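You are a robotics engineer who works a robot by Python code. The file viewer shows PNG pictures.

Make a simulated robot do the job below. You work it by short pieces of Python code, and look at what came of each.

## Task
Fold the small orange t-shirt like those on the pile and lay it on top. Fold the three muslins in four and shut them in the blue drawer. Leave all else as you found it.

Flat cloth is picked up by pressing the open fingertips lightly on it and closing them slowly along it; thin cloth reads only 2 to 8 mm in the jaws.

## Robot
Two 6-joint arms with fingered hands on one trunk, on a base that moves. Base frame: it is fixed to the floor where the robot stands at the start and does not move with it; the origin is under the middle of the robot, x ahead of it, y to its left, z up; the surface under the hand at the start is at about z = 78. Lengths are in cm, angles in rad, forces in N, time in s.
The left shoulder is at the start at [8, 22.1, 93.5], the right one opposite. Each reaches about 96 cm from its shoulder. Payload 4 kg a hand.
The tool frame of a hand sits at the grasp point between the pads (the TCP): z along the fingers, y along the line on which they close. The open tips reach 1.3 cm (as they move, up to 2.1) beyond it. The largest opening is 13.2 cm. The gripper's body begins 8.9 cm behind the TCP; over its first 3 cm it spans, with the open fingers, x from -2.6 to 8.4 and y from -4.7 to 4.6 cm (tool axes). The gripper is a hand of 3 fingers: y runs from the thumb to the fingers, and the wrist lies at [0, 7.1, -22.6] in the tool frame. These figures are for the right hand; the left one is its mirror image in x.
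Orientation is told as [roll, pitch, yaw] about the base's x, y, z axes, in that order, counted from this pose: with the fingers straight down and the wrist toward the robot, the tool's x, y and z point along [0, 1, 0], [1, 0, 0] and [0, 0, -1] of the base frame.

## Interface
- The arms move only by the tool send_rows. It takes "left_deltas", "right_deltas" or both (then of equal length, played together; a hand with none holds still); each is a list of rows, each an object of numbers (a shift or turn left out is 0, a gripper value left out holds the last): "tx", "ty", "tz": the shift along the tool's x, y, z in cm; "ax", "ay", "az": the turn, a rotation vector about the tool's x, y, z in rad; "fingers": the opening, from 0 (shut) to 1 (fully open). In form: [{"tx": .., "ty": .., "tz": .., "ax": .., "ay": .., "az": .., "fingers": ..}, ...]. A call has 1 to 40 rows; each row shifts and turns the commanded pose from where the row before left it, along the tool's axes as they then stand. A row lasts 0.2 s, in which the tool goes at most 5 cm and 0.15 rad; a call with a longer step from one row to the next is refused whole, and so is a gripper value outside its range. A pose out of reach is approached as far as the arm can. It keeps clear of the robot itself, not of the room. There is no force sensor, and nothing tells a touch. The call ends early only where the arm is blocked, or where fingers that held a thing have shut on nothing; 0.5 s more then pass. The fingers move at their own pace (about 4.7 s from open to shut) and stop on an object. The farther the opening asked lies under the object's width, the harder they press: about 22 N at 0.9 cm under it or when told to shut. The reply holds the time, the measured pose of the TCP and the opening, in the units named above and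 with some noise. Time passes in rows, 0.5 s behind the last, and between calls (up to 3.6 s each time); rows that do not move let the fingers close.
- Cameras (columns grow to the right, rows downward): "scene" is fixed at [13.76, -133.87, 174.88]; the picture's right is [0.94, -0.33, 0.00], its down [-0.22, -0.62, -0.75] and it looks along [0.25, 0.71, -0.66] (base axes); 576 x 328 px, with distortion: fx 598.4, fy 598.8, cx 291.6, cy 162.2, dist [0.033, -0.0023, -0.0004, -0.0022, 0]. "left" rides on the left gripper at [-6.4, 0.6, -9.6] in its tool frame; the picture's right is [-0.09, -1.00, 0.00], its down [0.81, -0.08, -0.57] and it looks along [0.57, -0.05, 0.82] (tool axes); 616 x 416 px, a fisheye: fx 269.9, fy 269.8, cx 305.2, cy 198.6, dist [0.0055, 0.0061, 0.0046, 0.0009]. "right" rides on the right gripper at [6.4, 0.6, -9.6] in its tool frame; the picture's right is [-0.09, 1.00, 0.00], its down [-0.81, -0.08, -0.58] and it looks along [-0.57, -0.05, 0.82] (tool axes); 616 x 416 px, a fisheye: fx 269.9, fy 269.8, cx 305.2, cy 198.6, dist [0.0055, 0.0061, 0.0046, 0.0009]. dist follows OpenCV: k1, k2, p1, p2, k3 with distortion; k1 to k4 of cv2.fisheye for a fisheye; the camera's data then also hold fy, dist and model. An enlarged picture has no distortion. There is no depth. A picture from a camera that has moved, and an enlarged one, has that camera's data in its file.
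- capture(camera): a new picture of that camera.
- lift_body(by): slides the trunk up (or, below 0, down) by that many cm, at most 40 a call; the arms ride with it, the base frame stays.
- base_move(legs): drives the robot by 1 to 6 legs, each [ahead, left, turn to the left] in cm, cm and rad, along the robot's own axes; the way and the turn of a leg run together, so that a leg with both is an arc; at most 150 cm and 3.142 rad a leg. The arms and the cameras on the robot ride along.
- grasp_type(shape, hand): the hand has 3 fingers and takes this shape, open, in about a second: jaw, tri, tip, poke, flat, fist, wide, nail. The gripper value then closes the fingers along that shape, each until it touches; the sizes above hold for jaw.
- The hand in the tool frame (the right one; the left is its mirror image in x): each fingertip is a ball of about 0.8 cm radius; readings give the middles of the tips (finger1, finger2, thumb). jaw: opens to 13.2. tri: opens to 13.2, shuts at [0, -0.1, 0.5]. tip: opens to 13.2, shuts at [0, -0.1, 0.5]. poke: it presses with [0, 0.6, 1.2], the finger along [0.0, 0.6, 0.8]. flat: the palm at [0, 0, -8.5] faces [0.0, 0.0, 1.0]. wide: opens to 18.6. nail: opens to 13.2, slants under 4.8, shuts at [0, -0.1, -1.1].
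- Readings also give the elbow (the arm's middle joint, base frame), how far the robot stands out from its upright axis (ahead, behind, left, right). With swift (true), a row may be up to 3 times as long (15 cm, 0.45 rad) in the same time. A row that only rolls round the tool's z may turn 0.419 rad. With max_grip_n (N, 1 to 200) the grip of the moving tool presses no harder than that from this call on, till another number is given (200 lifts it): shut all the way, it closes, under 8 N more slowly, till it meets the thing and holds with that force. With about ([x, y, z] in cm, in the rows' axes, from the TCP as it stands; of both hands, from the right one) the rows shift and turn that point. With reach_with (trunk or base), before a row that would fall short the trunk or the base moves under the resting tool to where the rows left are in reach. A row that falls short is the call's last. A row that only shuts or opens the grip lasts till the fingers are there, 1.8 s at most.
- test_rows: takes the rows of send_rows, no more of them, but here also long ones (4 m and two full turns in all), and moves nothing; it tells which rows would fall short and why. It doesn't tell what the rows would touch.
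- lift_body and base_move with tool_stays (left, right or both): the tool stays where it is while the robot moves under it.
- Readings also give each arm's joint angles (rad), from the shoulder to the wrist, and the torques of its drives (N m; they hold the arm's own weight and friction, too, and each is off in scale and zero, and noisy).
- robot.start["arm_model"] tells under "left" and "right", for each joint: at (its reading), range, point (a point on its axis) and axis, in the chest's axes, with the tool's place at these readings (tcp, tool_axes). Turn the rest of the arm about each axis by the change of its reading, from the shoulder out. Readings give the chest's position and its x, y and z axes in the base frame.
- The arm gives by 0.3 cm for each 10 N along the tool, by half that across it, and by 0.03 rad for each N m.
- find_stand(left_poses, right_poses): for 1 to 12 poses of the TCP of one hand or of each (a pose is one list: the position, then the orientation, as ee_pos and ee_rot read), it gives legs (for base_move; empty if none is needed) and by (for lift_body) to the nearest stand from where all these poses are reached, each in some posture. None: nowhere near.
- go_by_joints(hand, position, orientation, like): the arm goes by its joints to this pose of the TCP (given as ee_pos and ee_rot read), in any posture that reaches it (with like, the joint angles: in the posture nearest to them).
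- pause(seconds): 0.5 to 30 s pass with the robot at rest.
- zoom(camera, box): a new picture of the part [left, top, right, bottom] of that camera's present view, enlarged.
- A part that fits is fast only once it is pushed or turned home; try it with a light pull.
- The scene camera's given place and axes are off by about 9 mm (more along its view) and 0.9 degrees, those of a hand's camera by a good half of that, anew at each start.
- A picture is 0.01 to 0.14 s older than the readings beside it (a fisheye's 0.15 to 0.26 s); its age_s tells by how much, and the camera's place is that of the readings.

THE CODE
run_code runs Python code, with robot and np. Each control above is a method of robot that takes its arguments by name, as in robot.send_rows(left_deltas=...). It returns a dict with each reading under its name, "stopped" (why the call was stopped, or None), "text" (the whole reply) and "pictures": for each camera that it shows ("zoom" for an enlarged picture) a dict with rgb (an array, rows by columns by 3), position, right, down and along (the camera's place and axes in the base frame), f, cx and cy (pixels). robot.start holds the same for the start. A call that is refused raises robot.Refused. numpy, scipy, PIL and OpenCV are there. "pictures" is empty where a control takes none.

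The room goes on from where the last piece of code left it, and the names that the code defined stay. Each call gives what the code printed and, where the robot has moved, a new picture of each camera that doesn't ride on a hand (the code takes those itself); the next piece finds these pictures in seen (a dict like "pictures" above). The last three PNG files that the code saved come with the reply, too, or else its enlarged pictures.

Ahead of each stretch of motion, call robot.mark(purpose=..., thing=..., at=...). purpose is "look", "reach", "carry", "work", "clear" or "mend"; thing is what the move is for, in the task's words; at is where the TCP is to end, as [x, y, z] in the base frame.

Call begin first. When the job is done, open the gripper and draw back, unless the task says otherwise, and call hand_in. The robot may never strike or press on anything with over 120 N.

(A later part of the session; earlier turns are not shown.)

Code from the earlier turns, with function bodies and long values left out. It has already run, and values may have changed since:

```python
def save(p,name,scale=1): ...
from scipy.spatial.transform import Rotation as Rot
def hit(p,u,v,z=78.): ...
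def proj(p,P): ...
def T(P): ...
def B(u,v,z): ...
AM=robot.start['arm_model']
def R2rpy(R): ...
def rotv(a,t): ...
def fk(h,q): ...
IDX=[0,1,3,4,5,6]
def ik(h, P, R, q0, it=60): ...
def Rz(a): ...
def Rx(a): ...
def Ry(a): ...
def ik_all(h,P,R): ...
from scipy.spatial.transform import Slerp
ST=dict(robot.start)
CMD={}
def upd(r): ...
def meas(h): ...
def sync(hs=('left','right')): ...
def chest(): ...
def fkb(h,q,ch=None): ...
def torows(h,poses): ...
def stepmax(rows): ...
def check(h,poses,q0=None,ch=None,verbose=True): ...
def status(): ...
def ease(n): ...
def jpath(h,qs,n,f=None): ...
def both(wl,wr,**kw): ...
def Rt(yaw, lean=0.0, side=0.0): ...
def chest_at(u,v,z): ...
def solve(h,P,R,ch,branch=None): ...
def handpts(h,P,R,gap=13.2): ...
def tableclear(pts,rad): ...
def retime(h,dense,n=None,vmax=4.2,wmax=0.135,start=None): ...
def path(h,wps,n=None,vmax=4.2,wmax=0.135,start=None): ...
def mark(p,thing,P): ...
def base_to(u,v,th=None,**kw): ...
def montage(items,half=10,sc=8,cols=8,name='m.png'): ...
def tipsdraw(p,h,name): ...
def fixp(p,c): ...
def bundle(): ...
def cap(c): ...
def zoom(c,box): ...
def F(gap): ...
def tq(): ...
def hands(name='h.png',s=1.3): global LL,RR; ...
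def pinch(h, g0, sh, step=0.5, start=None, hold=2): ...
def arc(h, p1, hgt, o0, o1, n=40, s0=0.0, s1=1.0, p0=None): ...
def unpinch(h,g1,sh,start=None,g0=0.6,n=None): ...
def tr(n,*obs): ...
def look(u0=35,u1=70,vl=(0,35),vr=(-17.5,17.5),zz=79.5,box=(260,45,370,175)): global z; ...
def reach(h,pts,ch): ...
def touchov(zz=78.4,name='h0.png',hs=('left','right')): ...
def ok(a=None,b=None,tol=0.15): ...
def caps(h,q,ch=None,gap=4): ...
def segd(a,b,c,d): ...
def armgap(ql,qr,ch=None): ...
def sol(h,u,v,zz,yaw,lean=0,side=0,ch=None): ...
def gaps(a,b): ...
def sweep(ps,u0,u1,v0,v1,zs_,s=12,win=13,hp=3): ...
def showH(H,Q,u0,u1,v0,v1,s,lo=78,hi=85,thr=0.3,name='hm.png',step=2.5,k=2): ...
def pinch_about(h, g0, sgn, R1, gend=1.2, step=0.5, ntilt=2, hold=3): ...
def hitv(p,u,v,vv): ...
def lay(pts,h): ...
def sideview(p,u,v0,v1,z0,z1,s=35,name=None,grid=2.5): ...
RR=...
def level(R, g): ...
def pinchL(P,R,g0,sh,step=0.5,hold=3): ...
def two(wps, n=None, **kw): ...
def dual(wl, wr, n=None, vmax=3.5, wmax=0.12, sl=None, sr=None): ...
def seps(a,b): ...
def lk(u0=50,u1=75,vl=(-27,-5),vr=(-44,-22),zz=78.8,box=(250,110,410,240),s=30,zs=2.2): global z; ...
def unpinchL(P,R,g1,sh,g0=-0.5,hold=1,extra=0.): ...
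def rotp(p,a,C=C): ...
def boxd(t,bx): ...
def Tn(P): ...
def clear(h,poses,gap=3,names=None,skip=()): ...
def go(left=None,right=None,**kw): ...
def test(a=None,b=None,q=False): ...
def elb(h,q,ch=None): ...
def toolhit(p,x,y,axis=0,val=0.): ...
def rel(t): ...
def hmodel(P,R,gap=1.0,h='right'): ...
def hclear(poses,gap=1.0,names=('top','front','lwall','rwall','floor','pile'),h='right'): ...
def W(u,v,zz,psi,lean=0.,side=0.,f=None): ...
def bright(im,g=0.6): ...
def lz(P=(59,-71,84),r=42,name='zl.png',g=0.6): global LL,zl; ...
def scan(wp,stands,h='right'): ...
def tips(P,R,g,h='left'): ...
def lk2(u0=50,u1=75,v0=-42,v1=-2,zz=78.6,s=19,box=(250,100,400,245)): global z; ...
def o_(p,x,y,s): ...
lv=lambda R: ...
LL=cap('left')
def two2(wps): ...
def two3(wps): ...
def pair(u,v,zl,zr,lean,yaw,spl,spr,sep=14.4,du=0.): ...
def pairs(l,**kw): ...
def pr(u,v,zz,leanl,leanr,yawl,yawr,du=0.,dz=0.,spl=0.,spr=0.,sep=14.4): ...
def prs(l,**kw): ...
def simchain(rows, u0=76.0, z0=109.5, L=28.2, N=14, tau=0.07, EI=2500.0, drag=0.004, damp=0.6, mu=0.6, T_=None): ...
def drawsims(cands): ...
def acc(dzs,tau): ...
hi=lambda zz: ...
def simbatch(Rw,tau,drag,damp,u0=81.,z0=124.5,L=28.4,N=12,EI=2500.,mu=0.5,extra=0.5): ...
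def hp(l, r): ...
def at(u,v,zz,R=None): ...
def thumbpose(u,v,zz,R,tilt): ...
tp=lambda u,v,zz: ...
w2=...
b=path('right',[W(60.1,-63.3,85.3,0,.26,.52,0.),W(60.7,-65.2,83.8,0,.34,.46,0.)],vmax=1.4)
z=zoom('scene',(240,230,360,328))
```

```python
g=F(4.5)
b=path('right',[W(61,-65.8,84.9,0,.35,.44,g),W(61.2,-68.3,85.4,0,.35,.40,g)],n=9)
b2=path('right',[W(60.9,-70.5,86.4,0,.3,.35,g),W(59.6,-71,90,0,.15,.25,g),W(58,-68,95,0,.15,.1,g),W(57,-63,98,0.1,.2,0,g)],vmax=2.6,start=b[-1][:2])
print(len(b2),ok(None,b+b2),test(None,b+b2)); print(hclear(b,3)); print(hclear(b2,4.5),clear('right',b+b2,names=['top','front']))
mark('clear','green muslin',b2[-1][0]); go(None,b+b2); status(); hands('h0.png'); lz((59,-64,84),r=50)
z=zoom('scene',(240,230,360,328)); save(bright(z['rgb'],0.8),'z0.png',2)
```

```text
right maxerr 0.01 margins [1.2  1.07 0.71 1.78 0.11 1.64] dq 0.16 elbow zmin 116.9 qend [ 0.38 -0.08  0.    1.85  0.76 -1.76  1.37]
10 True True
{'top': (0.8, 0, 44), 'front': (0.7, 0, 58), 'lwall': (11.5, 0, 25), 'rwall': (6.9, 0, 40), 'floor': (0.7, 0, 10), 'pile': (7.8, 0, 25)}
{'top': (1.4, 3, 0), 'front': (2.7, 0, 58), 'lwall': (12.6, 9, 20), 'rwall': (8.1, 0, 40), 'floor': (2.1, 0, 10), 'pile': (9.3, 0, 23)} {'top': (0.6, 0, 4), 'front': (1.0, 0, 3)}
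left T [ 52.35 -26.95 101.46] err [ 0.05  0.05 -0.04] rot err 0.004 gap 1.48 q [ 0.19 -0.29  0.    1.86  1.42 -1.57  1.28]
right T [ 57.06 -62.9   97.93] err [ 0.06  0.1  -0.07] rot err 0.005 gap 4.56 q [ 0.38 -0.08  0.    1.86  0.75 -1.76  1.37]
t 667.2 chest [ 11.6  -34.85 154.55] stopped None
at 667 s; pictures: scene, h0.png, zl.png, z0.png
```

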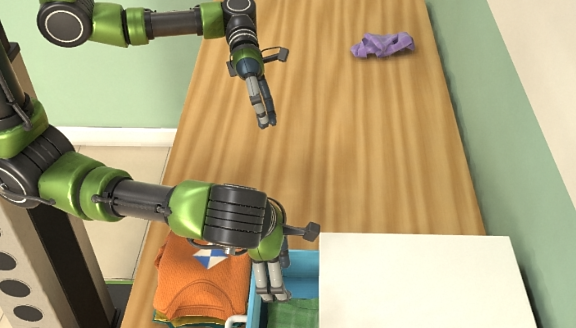

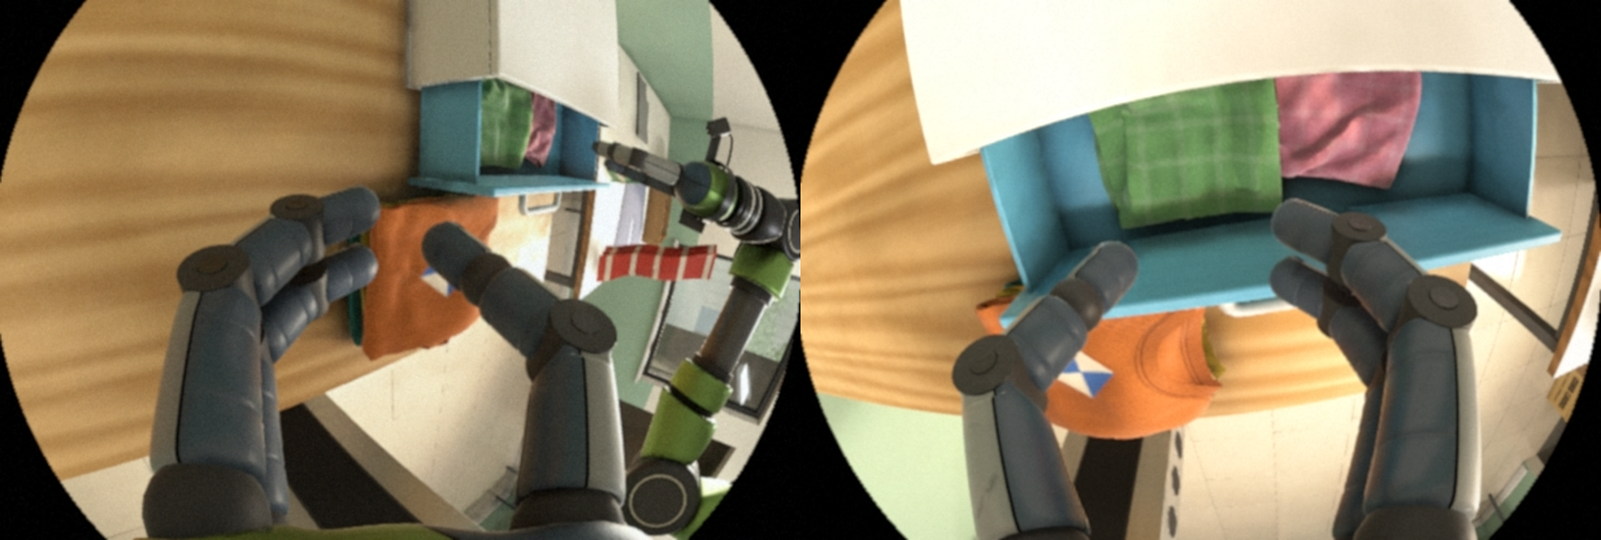

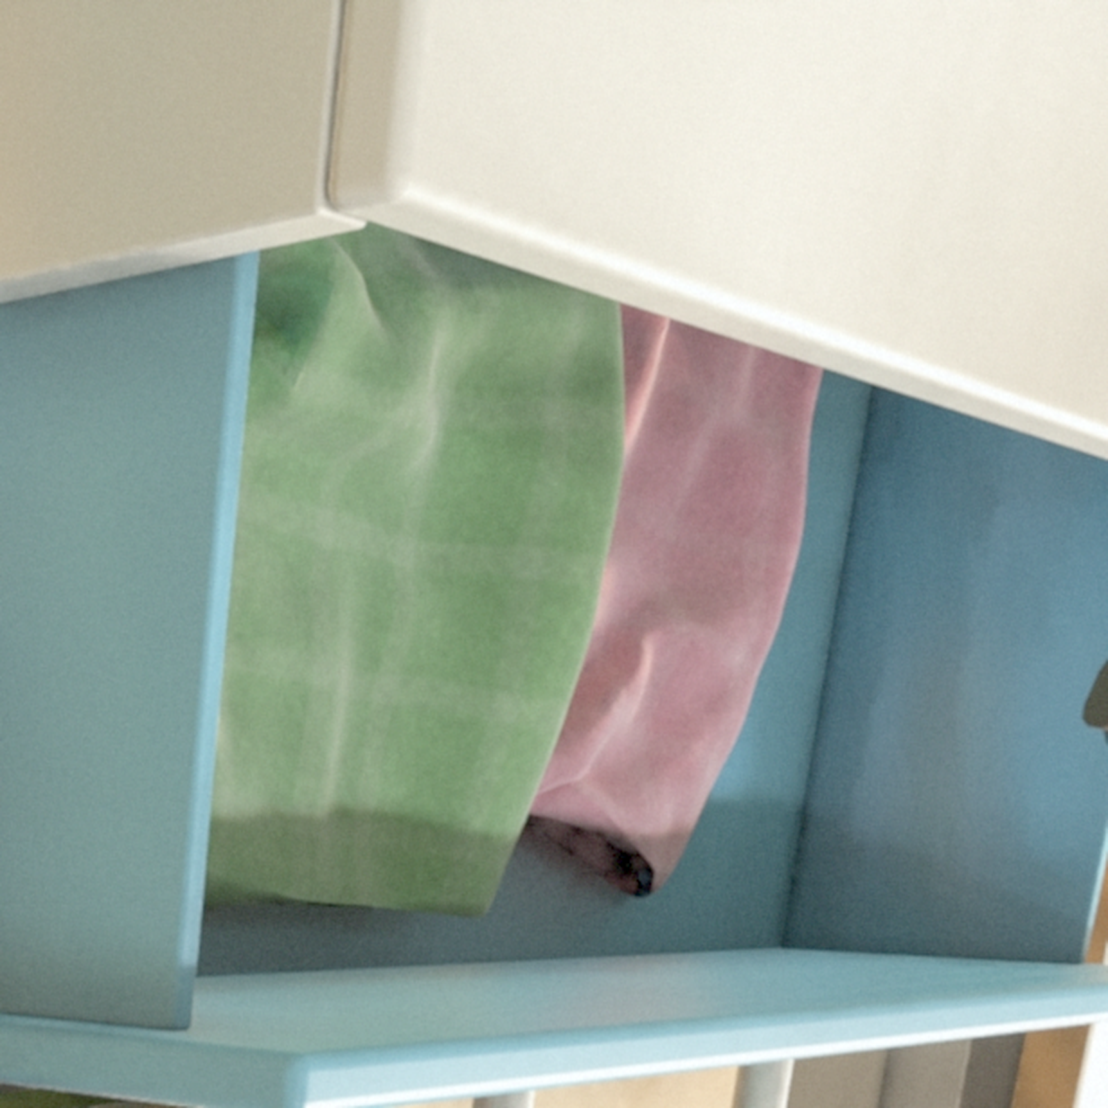

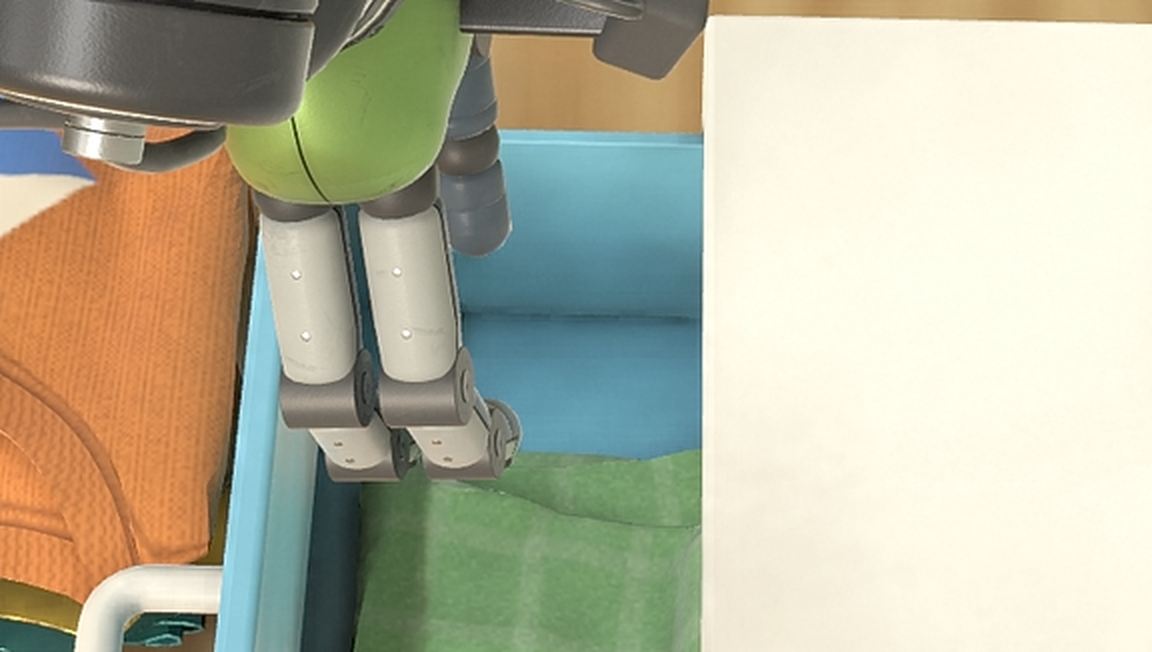

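```python
def Raz(az,pitch,roll=0.):
    # tool z toward azimuth az (table frame), pitched down; y (fingers) up; roll about z
    return Rz(az)@Rt(roll,np.pi/2-pitch)
for st in [(17,33,154),(17,33,146),(17,33,139),(17,33,132),(17,28,139),(17,22,139),(17,22,132)]:
    ch=chest_at(*st); s=''
    for az in (-1.0,-1.3,-1.6):
        R=Raz(az,0.6); P=B(84.5,40.5,81.3); best=None
        for q0 in ([0,0.5,0,1.0,-1.5,-1.5,0],[0,0.5,0,1.0,1.5,1.5,0],[0,0.5,0,1,-1,-1.4,1.0],[0,0.5,0,1,1.5,-1.4,-1]):
            q,e=ik('left',ch[1].T@(P-ch[0]),ch[1].T@R,q0); rg=np.array(AM['left']['range']); m=np.minimum(q-rg[:,0],rg[:,1]-q)[IDX].min()
            if q[5]<0 and (best is None or (e-0.1*m)<best[0]): best=(e-0.1*m,e,m,q)
        s+=' | az %.1f e %.1f m %.2f %s'%(az,best[1],best[2],np.round(best[3][IDX],1)) if best else ' none'
    print(st,s)
```

```text
(17, 33, 154)  | az -1.0 e 2.8 m 0.36 [-0.   0.6  0.4  0.3 -0.8 -1.1] | az -1.3 e 5.0 m 0.43 [-0.   0.6  0.5  0.3 -0.9 -1.4] | az -1.6 e 7.9 m 0.37 [-0.   0.6  0.4  0.2 -1.  -1.7]
(17, 33, 146)  | az -1.0 e 0.0 m 0.72 [-0.   0.5  0.8  0.2 -1.1 -1.1] | az -1.3 e 0.4 m 0.08 [-0.   0.8  0.1  0.3 -0.9 -1.5] | az -1.6 e 3.4 m 0.38 [-0.   0.7  0.4  0.3 -1.1 -1.7]
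(17, 33, 139)  | az -1.0 e 0.0 m 0.66 [-0.   0.4  1.1  0.2 -1.3 -1. ] | az -1.3 e 0.0 m 0.66 [-0.   0.5  0.9  0.3 -1.3 -1.3] | az -1.6 e 0.0 m 0.35 [ 0.   0.8  0.4  0.3 -1.2 -1.7]
(17, 33, 132)  | az -1.0 e 0.0 m 0.45 [-0.   0.4  1.3  0.2 -1.6 -0.9] | az -1.3 e 0.0 m 0.44 [-0.   0.5  1.1  0.3 -1.6 -1.3] | az -1.6 e 0.0 m 0.46 [ 0.   0.7  0.9  0.3 -1.5 -1.6]
(17, 28, 139)  | az -1.0 e 0.0 m 0.64 [ 0.1  0.4  1.1  0.2 -1.4 -1.1] | az -1.3 e 0.0 m 0.64 [ 0.1  0.5  0.9  0.3 -1.4 -1.4] | az -1.6 e 0.0 m 0.28 [ 0.1  0.8  0.3  0.3 -1.2 -1.8]
(17, 22, 139)  | az -1.0 e 0.0 m 0.62 [ 0.2  0.4  1.1  0.3 -1.4 -1.2] | az -1.3 e 0.0 m 0.64 [ 0.2  0.6  0.8  0.3 -1.4 -1.5] | az -1.6 e 0.5 m 0.01 [ 0.2  1.   0.   0.3 -1.1 -1.9]
(17, 22, 132)  | az -1.0 e 0.0 m 0.41 [ 0.2  0.4  1.3  0.2 -1.6 -1.1] | az -1.3 e 0.0 m 0.41 [ 0.2  0.5  1.1  0.3 -1.6 -1.5] | az -1.6 e 0.0 m 0.45 [ 0.2  0.7  0.8  0.3 -1.6 -1.8]
at 667 s; pictures: none, as the robot has not moved
```

```python
mark('reach','purple muslin',B(81.5,49,85))
base_to(17,27); status()
dz=-11.5
wl=[(B(70,48,101),Rz(-0.7)@Rt(0.75,0.75),F(3.5)),(B(81.3,49,85.5-dz),Raz(-1.15,0.6),F(3.5))]; wr=[(B(66,10,100.5),Rt(-1.5,0.3,0.15),F(4.5)),(B(71,22,92-dz),Rt(-1.3,0.5,0.35),F(4.5))]
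a,b=dual(wl,wr,vmax=3.5,wmax=0.135); good=ok(a,b); print(len(a),good,gaps(a,b),test(a,b))
if good and test(a,b):
    go(a,b); upd(robot.lift_body(by=dz)); sync(); status(); hands('h0.png')
    c=proj(LL,B(84,40,81))[0]; zl=zoom('left',(c[0]-90,max(c[1]-90,0),c[0]+90,c[1]+90)); c=proj(RR,B(83,38,81))[0]; zr=zoom('right',(c[0]-80,max(c[1]-80,0),c[0]+80,c[1]+80))
    save(bright(np.hstack([zl['rgb'],zr['rgb']]),0.7),'z0.png',1.45)
```

```text
base [17.41 27.47  0.  ] hd -0.006 None
left T [ 58.3   35.1  101.48] err [0. 0. 0.] rot err 0.000 gap 1.48 q [ 0.19 -0.29  0.    1.86  1.42 -1.57  1.28]
right T [62.8  -0.87 97.91] err [0. 0. 0.] rot err 0.000 gap 4.56 q [ 0.38 -0.08  0.    1.86  0.76 -1.76  1.37]
t 671.0 chest [ 17.53  27.39 154.55] stopped None
left maxerr 2.93 margins [1.58 0.87 0.72 1.46 0.   1.58] dq 0.16 elbow zmin 116.9 qend [ 0.26  0.38  0.    1.13  0.27 -1.47 -1.42]
right maxerr 0.02 margins [1.49 1.06 0.69 1.88 0.25 1.61] dq 0.03 elbow zmin 116.9 qend [-0.09 -0.03  0.    1.82  0.98 -1.4   1.28]
NOT OK [np.float64(2.9265606681682095), np.float64(0.01884565895953309)] [(np.float64(1.61), np.float64(0.133)), (np.float64(1.81), np.float64(0.036))]
left hand would fall short: row 7, 8, 9, 10, 11, 12 (row 7: joint 5 at its end (1 is at the shoulder); short by 0.6 cm and 0.052 rad; another posture of the arm reaches the last pose; with reach_with the robot looks for a place from which the rows are in reach)
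23 False (22.9, 6, 8) False
at 671 s; pictures: scene
```

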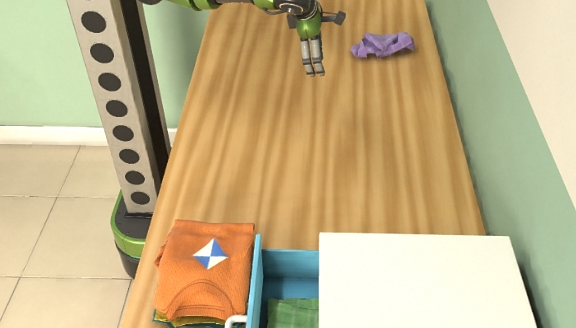

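```python
def iksol(h,P,R,q0=None,ch=None):
    c,C=ch or chest(); q,e=ik(h,C.T@(P-c),C.T@R,np.array(ST[h+'_joint angles'] if q0 is None else q0,float)); rg=np.array(AM[h]['range'])
    return q,round(float(e),2),round(float(np.minimum(q-rg[:,0],rg[:,1]-q)[IDX].min()),2)
def jwps(h,pose,q0=None,k=4,qs=None):
    qa=np.array(ST[h+'_joint angles'] if qs is None else qs,float); q,e,m=iksol(h,pose[0],pose[1],q0); print(h,'target',np.round(q,2),e,m)
    f=pose[2] if len(pose)>2 else None
    return [tuple(fkb(h,qa+(q-qa)*i/k,chest())[:2])+(f,) for i in range(1,k)]+[pose]
wl=jwps('left',(B(81.3,49,85.5-dz),Raz(-1.15,0.6),F(3.5)),[0.26,0.38,0,1.13,0.27,-1.47,-1.42]); wr=jwps('right',(B(71,22,92-dz),Rt(-1.3,0.5,0.35),F(4.5)))
print([T(w[0]) for w in wl])
a,b=dual(wl,wr,vmax=3.5,wmax=0.135); good=ok(a,b); print(len(a),good,gaps(a,b),test(a,b))
if good and test(a,b):
    go(a,b); upd(robot.lift_body(by=dz)); sync(); status(); hands('h0.png')
    c=proj(LL,B(84,40,81))[0]; zl=zoom('left',(c[0]-90,max(c[1]-90,0),c[0]+90,c[1]+90)); c=proj(RR,B(83,38,81))[0]; zr=zoom('right',(c[0]-80,max(c[1]-80,0),c[0]+80,c[1]+80))
    save(bright(np.hstack([zl['rgb'],zr['rgb']]),0.7),'z0.png',1.45)
```

```text
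left target [ 0.26  0.38  0.    1.13  0.27 -1.47 -1.42] 0.0 0.54
right target [-0.09 -0.03  0.    1.82  0.98 -1.4   1.28] 0.0 0.61
[array([69.1 , 40.8 , 98.44]), array([77.09, 44.27, 98.44]), array([81.14, 45.95, 98.36]), array([81.3, 49. , 97. ])]
left maxerr 0.01 margins [1.61 0.87 0.72 1.46 0.41 1.58] dq 0.13 elbow zmin 116.9 qend [ 0.26  0.38  0.    1.13  0.27 -1.47 -1.42]
right maxerr 0.02 margins [1.49 1.07 0.72 1.88 0.25 1.64] dq 0.02 elbow zmin 116.9 qend [-0.09 -0.03  0.    1.82  0.98 -1.4   1.28]
24 True (22.9, 6, 8) True
left T [81.29 49.16 85.48] err [0. 0. 0.] rot err 0.000 gap 3.42 q [ 0.26  0.37  0.    1.15  0.27 -1.48 -1.42]
right T [71.04 22.22 92.1 ] err [0. 0. 0.] rot err 0.000 gap 4.56 q [-0.09 -0.04  0.    1.83  0.98 -1.4   1.29]
t 678.1 chest [ 17.7   27.71 143.03] stopped None
at 678 s; pictures: scene, h0.png, z0.png
```

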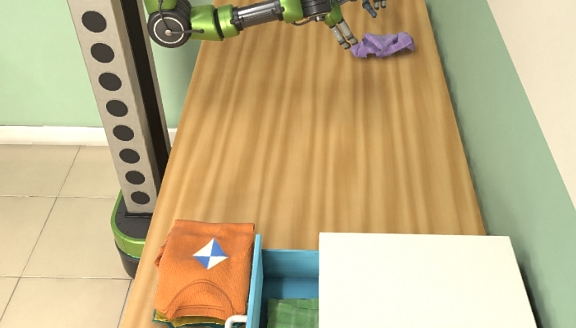

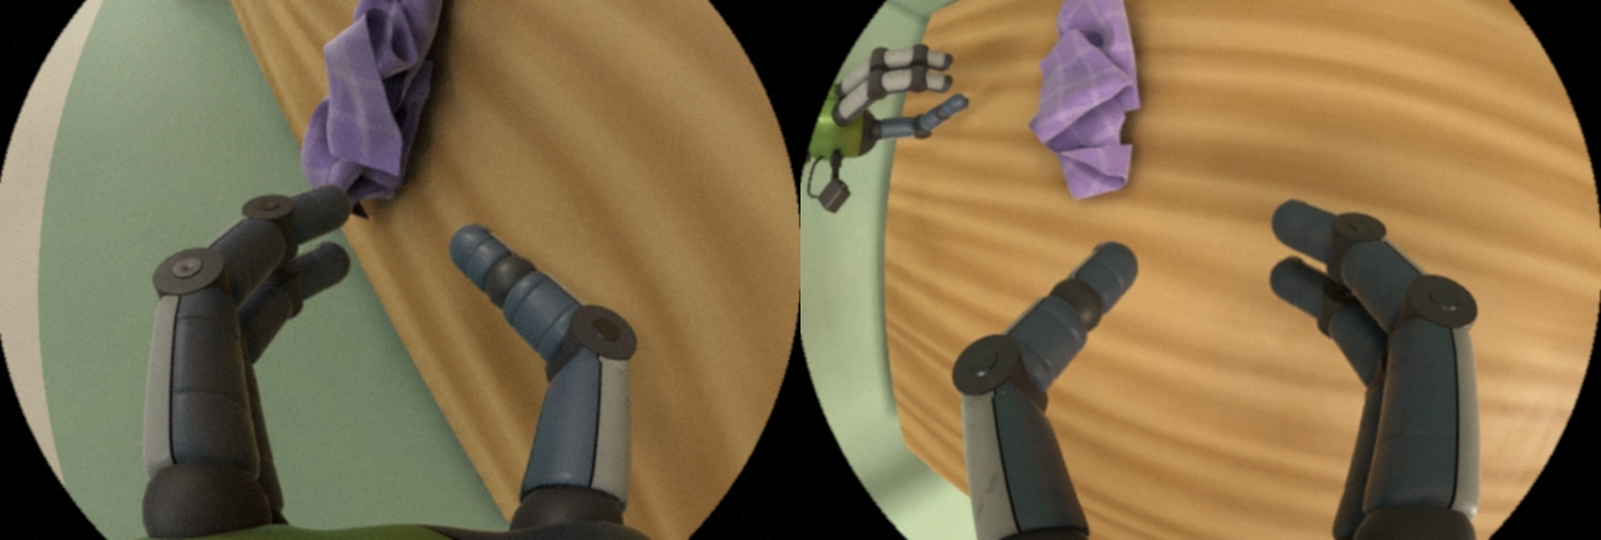

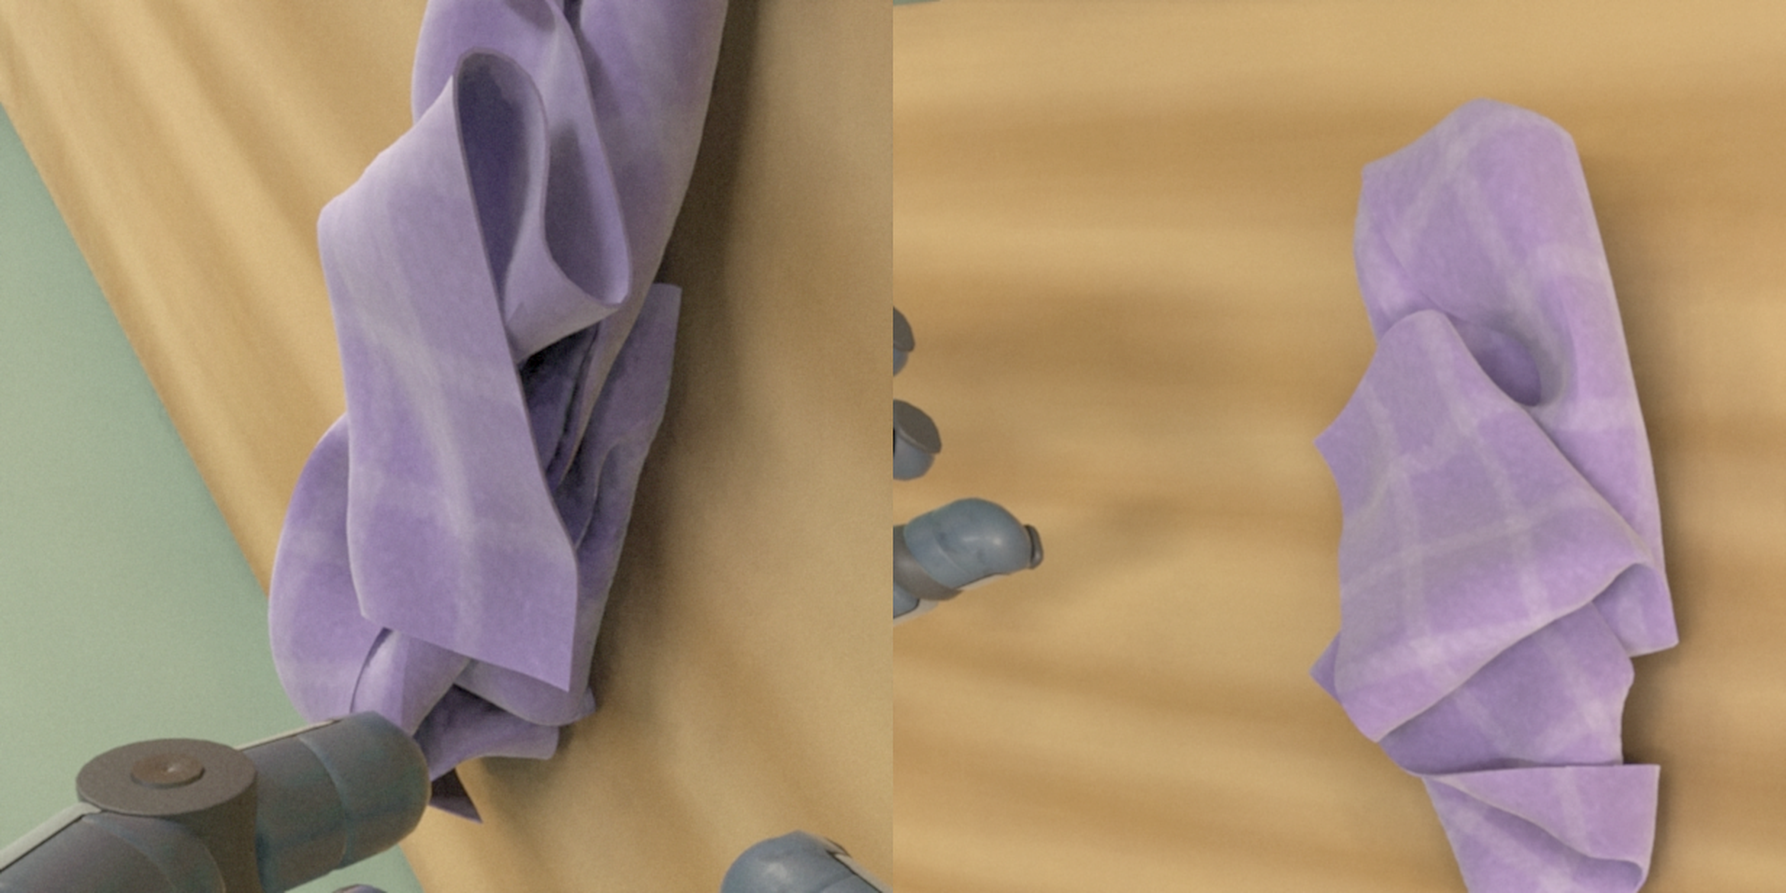

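```python
p2=tr('P2',o_(zl,569,691,1.45),o_(zr,1315-893,441,1.45))
g1=tr('grid on far edge',o_(zl,468,655,1.45),o_(zr,1366-893,372,1.45))
g2=tr('kink near edge',o_(zl,577,560,1.45),o_(zr,1341-893,492,1.45))
g3=tr('grid X',o_(zl,470,520,1.45),o_(zr,1398-893,470,1.45))
tr('grid near edge 2',o_(zl,522,395,1.45),o_(zr,1340-893,592,1.45))
tr('far fold',o_(zl,365,617,1.45),o_(zr,1410-893,313,1.45))
tr('lobe',o_(zl,622,303,1.45),o_(zr,1311-893,673,1.45))
for x,y in ((680,288),(660,430),(620,570),(595,708),(557,752)): print([T(hit(zl,*o_(zl,x,y,1.45)[1:],zz)) for zz in (78.3,79.3)])
n=np.cross(g1-p2,g2-p2); print(n/np.linalg.norm(n)); n=np.cross(g1-g3,g2-g3); print(n/np.linalg.norm(n))
```

```text
P2 [85.09 43.07 80.12] [0.18 0.18]
grid on far edge [86.26 40.82 80.9 ] [0.08 0.08]
kink near edge [83.44 41.83 80.09] [0.17 0.17]
grid X [83.96 39.63 80.83] [0.1 0.1]
grid near edge 2 [80.75 40.65 81.27] [0.15 0.15]
far fold [86.94 38.68 82.04] [0.13 0.13]
lobe [78.75 41.69 80.86] [0.1 0.1]
[array([79.49, 40.01, 78.3 ]), array([78.95, 41.04, 79.3 ])]
[array([81.48, 40.83, 78.3 ]), array([80.79, 41.8 , 79.3 ])]
[array([84.16, 41.27, 78.3 ]), array([83.27, 42.21, 79.3 ])]
[array([87.05, 42.2 , 78.3 ]), array([85.94, 43.07, 79.3 ])]
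[array([88.99, 41.72, 78.3 ]), array([87.73, 42.62, 79.3 ])]
[ 0.191 -0.231 -0.954]
[-0.172  0.277  0.945]
at 678 s; pictures: none, as the robot has not moved
```

```python
fl=np.array(ST['left_fingertips']); print(fl)
for pitch in (0.6,0.7,0.8):
    Rg=Raz(-1.38,pitch); tp=lambda u,v,zz:(B(u,v,zz)-Rg@fl[2],Rg,F(3.45))
    a=path('left',[tp(83.6,47,80.0),tp(84.2,44.6,79.1),tp(84.5,42.7,79.1),tp(84.45,41.8,79.7),tp(84.4,41.0,80.05)],vmax=1.6)
    print(pitch,len(a),ok(a),hclear(a,3.45,names=('table',),h='left'),[T(a[-1][0]+a[-1][1]@t) for t in fl])
```

```text
[[-1.27  2.52  0.49]
 [ 1.21  2.46  0.51]
 [-0.07 -2.53  0.39]]
left maxerr 0.02 margins [1.61 1.49 0.48 2.57 0.54 1.35] dq 0.15 elbow zmin 109.8 qend [ 0.09  0.63  0.    0.64  0.29 -1.25 -1.55]
0.6 10 True {'table': (0.1, 6, 20)} [array([83.78, 37.89, 84.16]), array([86.21, 38.38, 84.1 ]), array([84.4 , 41.  , 80.05])]
left maxerr 0.02 margins [1.61 1.52 0.58 2.6  0.54 1.43] dq 0.12 elbow zmin 109.8 qend [ 0.05  0.61  0.    0.7   0.18 -1.29 -1.47]
0.7 10 True {'table': (0.0, 6, 20)} [array([83.85, 37.5 , 83.85]), array([86.28, 38.  , 83.79]), array([84.4 , 41.  , 80.05])]
left maxerr 0.02 margins [1.62 1.53 0.63 2.6  0.54 1.5 ] dq 0.10 elbow zmin 109.8 qend [ 0.01  0.61  0.    0.73  0.07 -1.33 -1.4 ]
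0.8 10 True {'table': (0.0, 6, 20)} [array([83.92, 37.15, 83.5 ]), array([86.35, 37.65, 83.44]), array([84.4 , 41.  , 80.05])]
at 678 s; pictures: none, as the robot has not moved
```

```python
Rg=Raz(-1.38,0.58); th=np.array([-0.05,-(2.8/2+0.82),0.39]); tp=lambda u,v,zz:(B(u,v,zz)-Rg@th,Rg,F(2.8))
a=path('left',[tp(83.4,47.3,80.3),tp(84.2,44.8,79.2),tp(84.55,42.7,79.2)],vmax=1.8)
print(len(a),ok(a),test(a),hclear(a,2.8,names=('table',),h='left'))
mark('reach','purple muslin',a[-1][0]); go(a); status(); hands('h0.png')
c=proj(LL,B(84.5,41.5,80.5))[0]; zl=zoom('left',(c[0]-80,max(c[1]-80,0),c[0]+80,c[1]+80)); c=proj(RR,B(84,41,81))[0]; zr=zoom('right',(c[0]-50,max(c[1]-50,0),c[0]+50,c[1]+50))
save(bright(np.hstack([zl['rgb'],zr['rgb']]),0.7),'z0.png',1.45)
```

```text
left maxerr 0.01 margins [1.61 1.47 0.43 2.54 0.54 1.33] dq 0.20 elbow zmin 109.9 qend [ 0.13  0.69  0.    0.47  0.32 -1.16 -1.63]
8 True True {'table': (0.2, 7, 20)}
left T [84.78 41.87 81.25] err [ 0.01  0.04 -0.02] rot err 0.003 gap 2.79 q [ 0.13  0.68  0.    0.5   0.32 -1.18 -1.63]
right T [71.01 22.22 92.02] err [-0.03 -0.   -0.08] rot err 0.002 gap 4.56 q [-0.1  -0.04  0.    1.83  0.98 -1.4   1.29]
t 680.8 chest [ 17.71  27.7  143.04] stopped None
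at 681 s; pictures: scene, h0.png, z0.png
```

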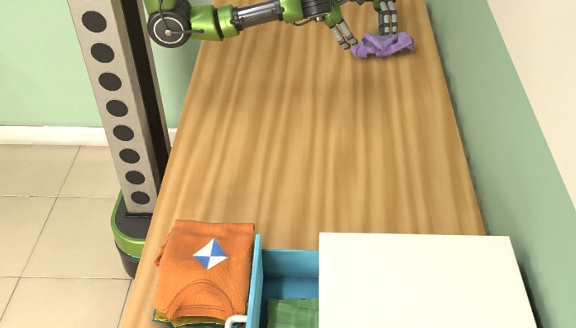

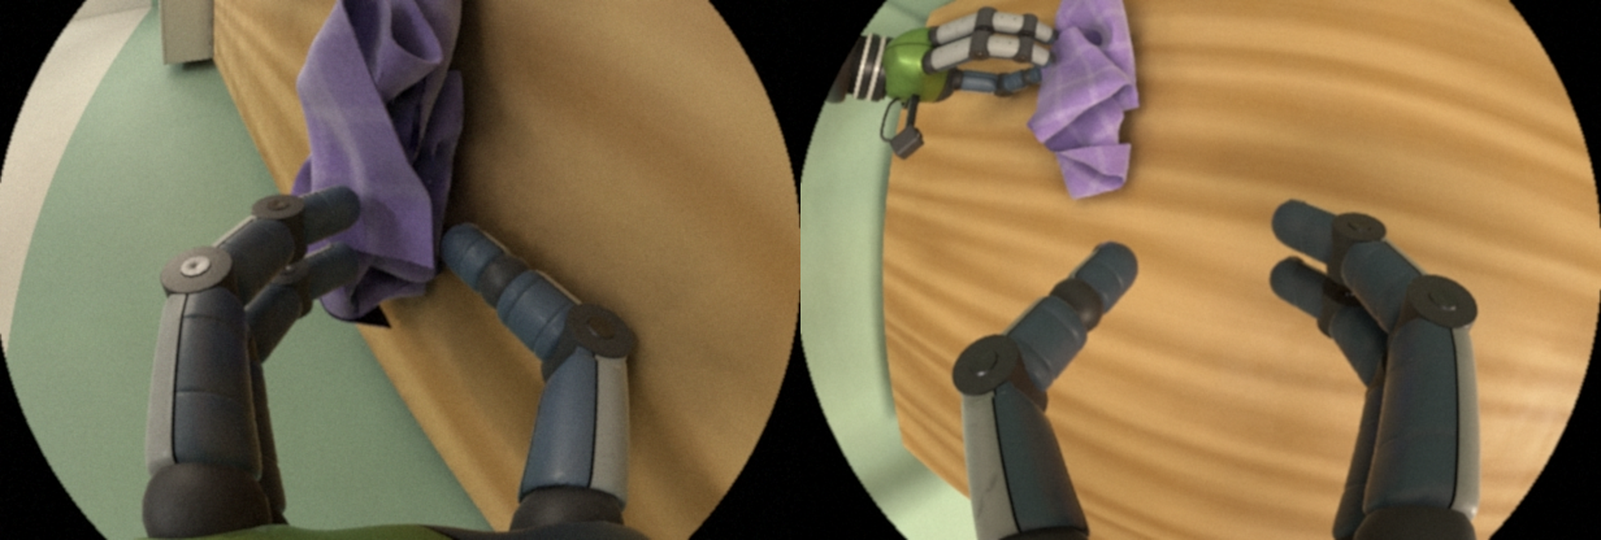

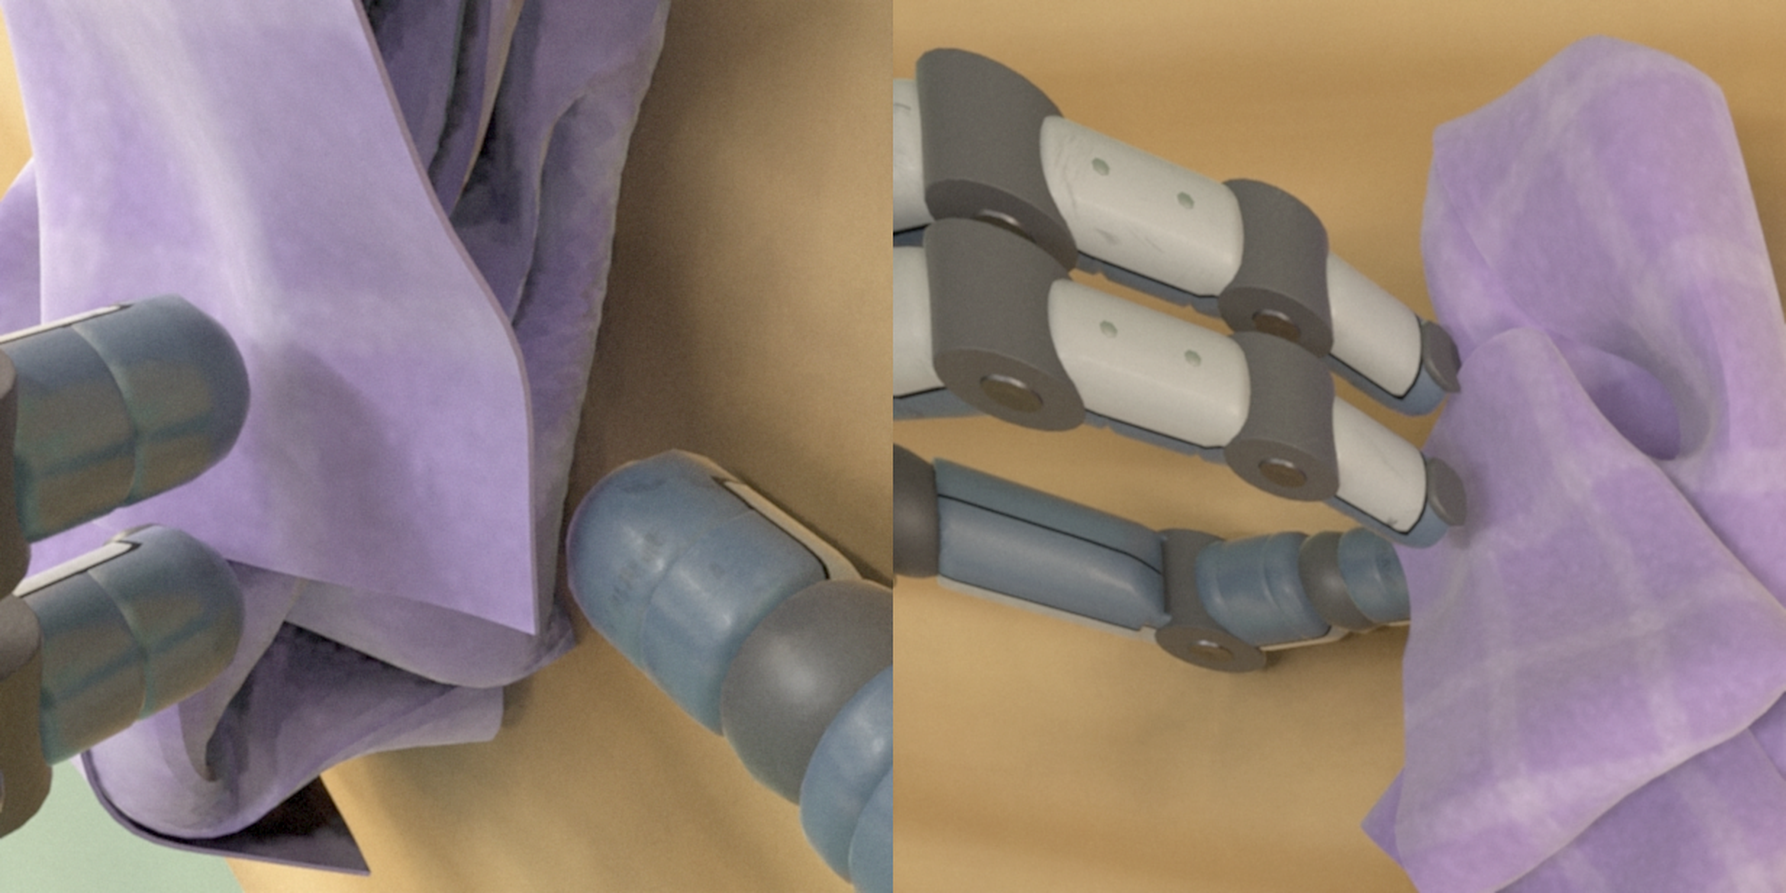

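```python
a=path('left',[tp(84.45,41.7,79.7),tp(84.35,40.85,80.1)],vmax=0.9)
Pc=a[-1][0]; a+=pinchL(Pc,Rg,2.8,-1)
print(len(a),ok(a),test(a)); go(a); status(); hands('h0.png')
c=proj(LL,meas('left')[0])[0]; zl=zoom('left',(c[0]-80,max(c[1]-80,0),c[0]+80,c[1]+80)); c=proj(RR,B(84,41,81))[0]; zr=zoom('right',(c[0]-50,max(c[1]-50,0),c[0]+50,c[1]+50))
save(bright(np.hstack([zl['rgb'],zr['rgb']]),0.7),'z0.png',1.45)
```

```text
left maxerr 0.02 margins [1.74 1.46 0.37 2.48 0.78 1.33] dq 0.05 elbow zmin 115.0 qend [ 0.13  0.71  0.    0.41  0.39 -1.12 -1.67]
13 True True
left T [84.39 40.75 80.96] err [-0.03  0.01 -0.04] rot err 0.005 gap 0.0 q [ 0.13  0.68  0.    0.47  0.38 -1.14 -1.66]
right T [71.01 22.22 92.01] err [-0.03 -0.   -0.09] rot err 0.002 gap 4.56 q [-0.1  -0.04  0.    1.83  0.98 -1.4   1.29]
t 683.9 chest [ 17.7   27.69 143.04] stopped None
at 685 s; pictures: scene, h0.png, z0.png
```

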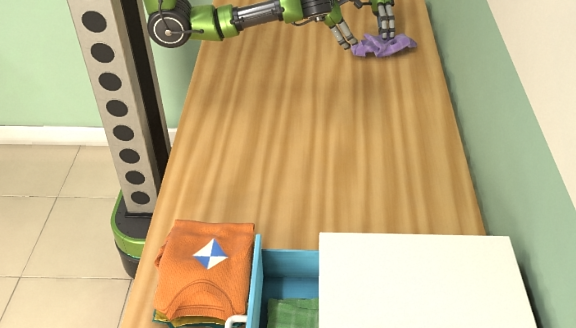

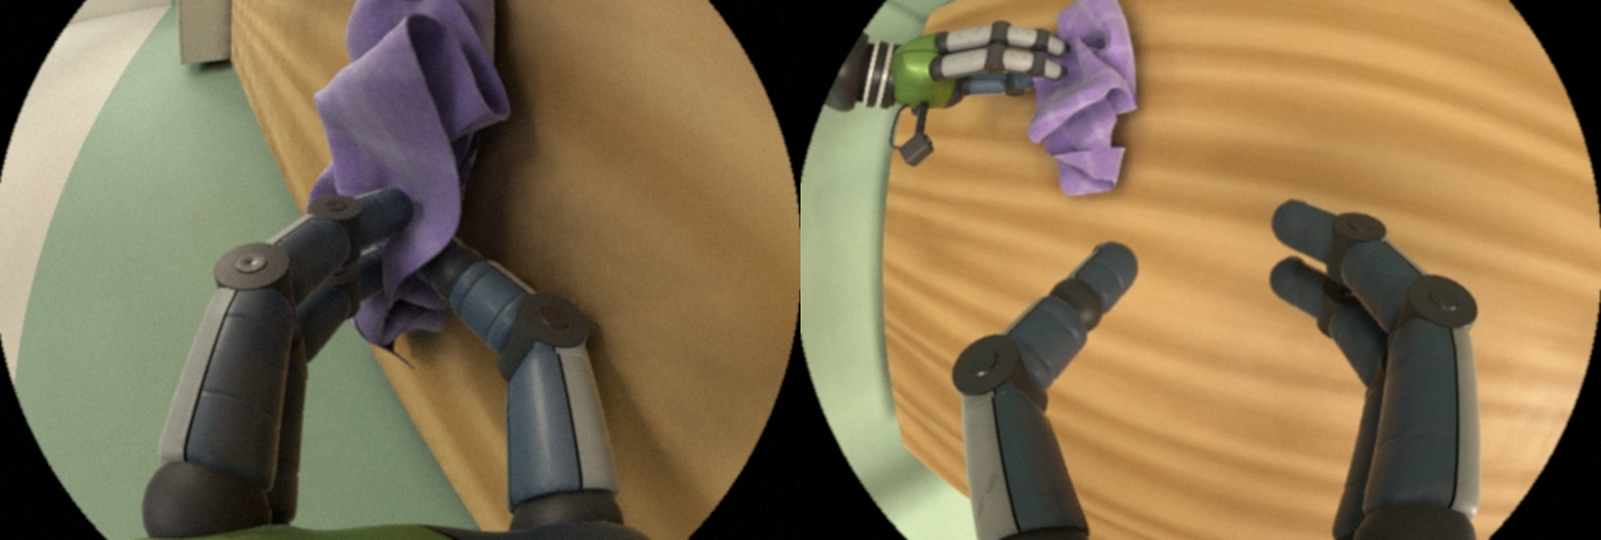

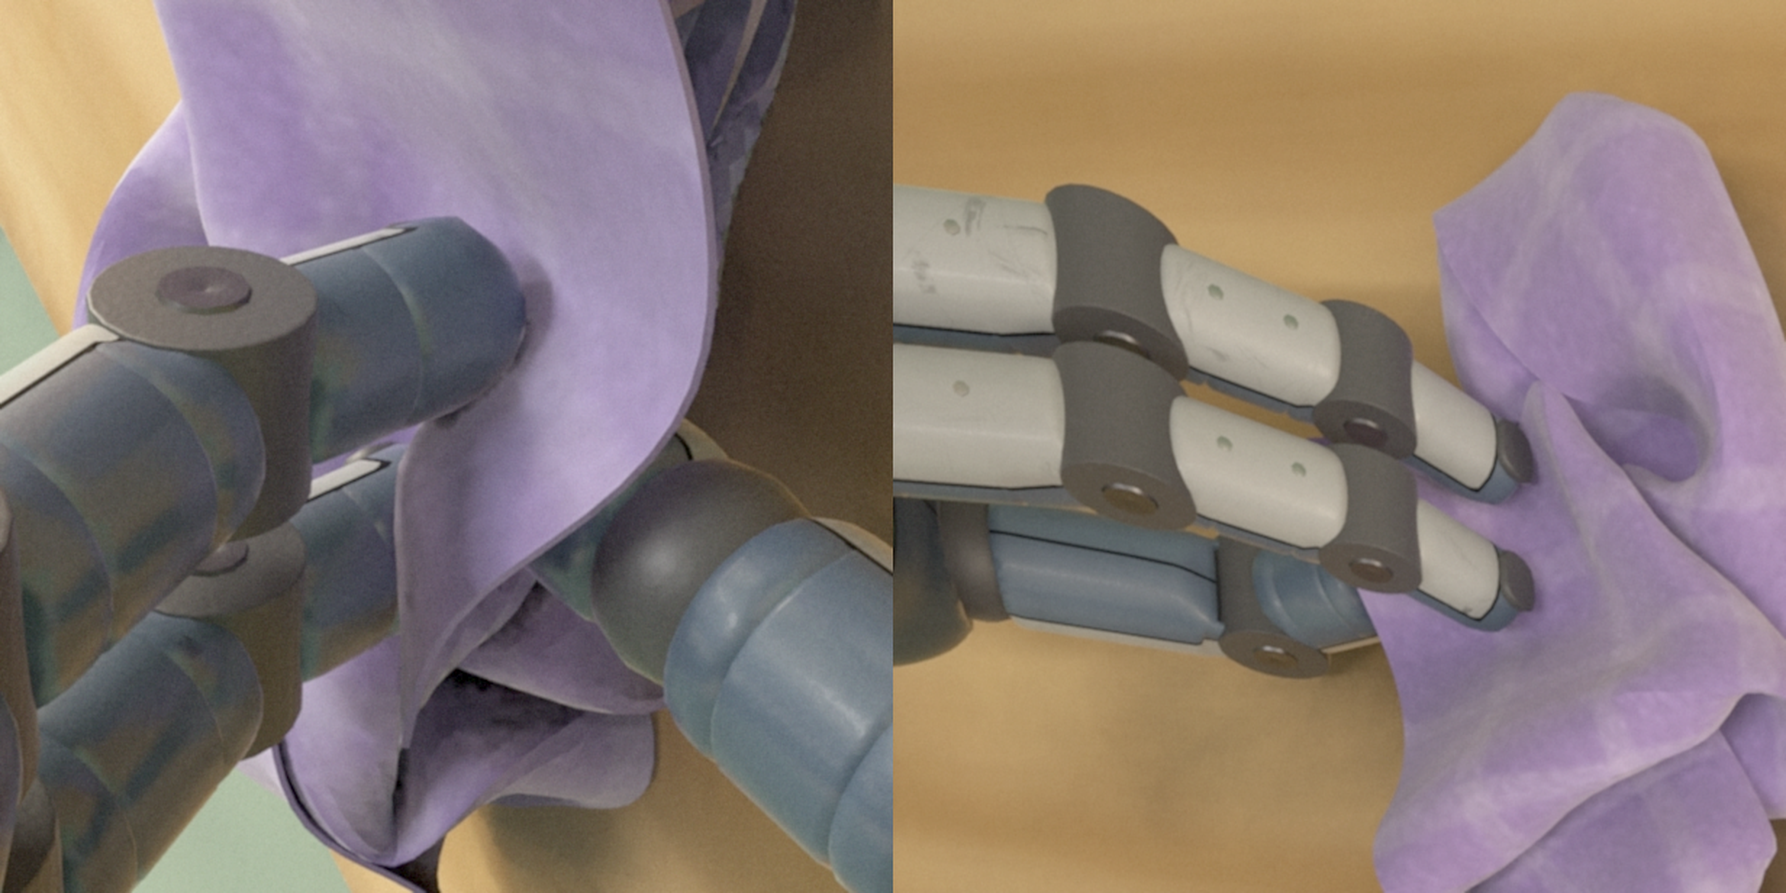

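```python
Rh=lv(Rt(-1.57,1.05))
sl_=Slerp([0,1],Rot.from_matrix([CMD['left'][1],Rh])); Ri=lambda s:sl_(s).as_matrix()
wl=[(B(84.3,41.5,89),Ri(0.15),0.),(B(84.3,38,105),Ri(0.55),0.),(B(85,31,124),Rh,0.)]
wr=[(B(70.5,22,93),Rt(-1.35,0.65,0.28),F(4)),(B(70,23,95.5),Rt(-1.45,0.95,0.15),F(4)),(B(70,25,98),Rt(-1.57,1.25,0.0),F(4))]
a,b=dual(wl,wr,vmax=3.5); good=ok(a,b); print(len(a),good,gaps(a,b),test(a,b))
if good and test(a,b):
    mark('carry','purple muslin',a[-1][0]); go(a,b); status(); hands('h0.png')
    z=zoom('scene',(330,0,450,70)); save(bright(z['rgb'],0.8),'z0.png',1.6)
```

```text
left maxerr 0.02 margins [1.32 1.45 0.55 1.78 0.3  1.38] dq 0.30 elbow zmin 108.3 qend [-0.55  0.5   0.    1.93 -1.08 -1.7  -1.22]
right maxerr 0.00 margins [1.37 0.84 0.55 1.89 0.63 1.72] dq 0.09 elbow zmin 105.4 qend [-0.49 -0.32  0.    1.96  0.63 -0.4   1.13]
15 True (9.8, 1, 2) True
left T [ 84.89  30.81 124.01] err [-0.11 -0.19  0.01] rot err 0.004 gap 0.0 q [-0.55  0.5   0.    1.94 -1.09 -1.7  -1.23]
right T [69.94 24.91 97.94] err [-0.06 -0.09 -0.06] rot err 0.006 gap 4.01 q [-0.5  -0.32  0.    1.96  0.63 -0.4   1.13]
t 692.2 chest [ 17.6   27.58 143.04] stopped None
at 693 s; pictures: scene, h0.png, z0.png
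```

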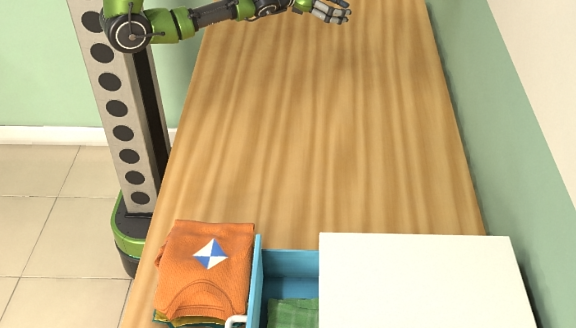

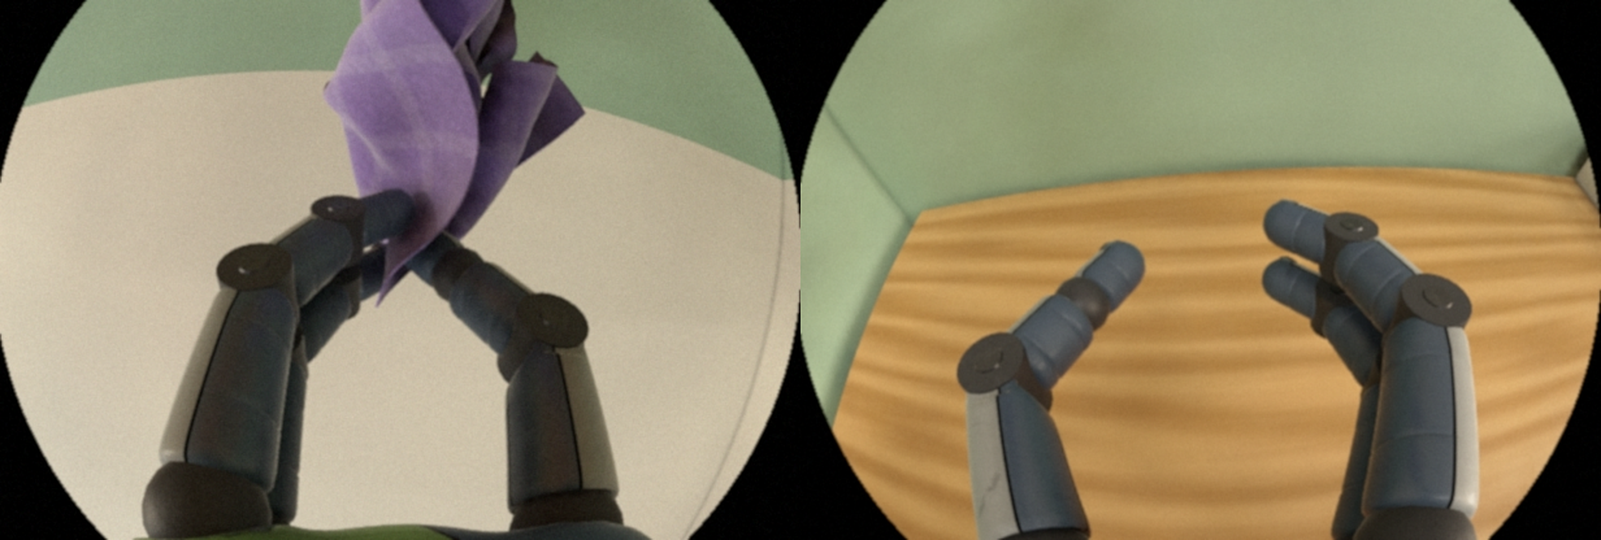

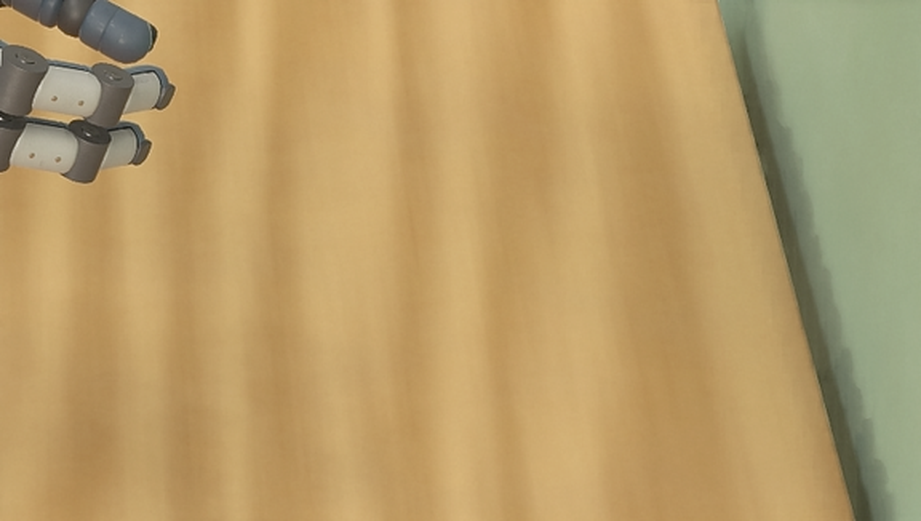

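```python
status()
hands('h0.png')
```

```text
left T [ 84.89  30.81 124.01] err [-0.11 -0.19  0.01] rot err 0.004 gap 0.0 q [-0.55  0.5   0.    1.94 -1.09 -1.7  -1.23]
right T [69.94 24.91 97.94] err [-0.06 -0.09 -0.06] rot err 0.006 gap 4.01 q [-0.5  -0.32  0.    1.96  0.63 -0.4   1.13]
t 692.2 chest [ 17.6   27.58 143.04] stopped None
at 696 s; pictures: h0.png
```

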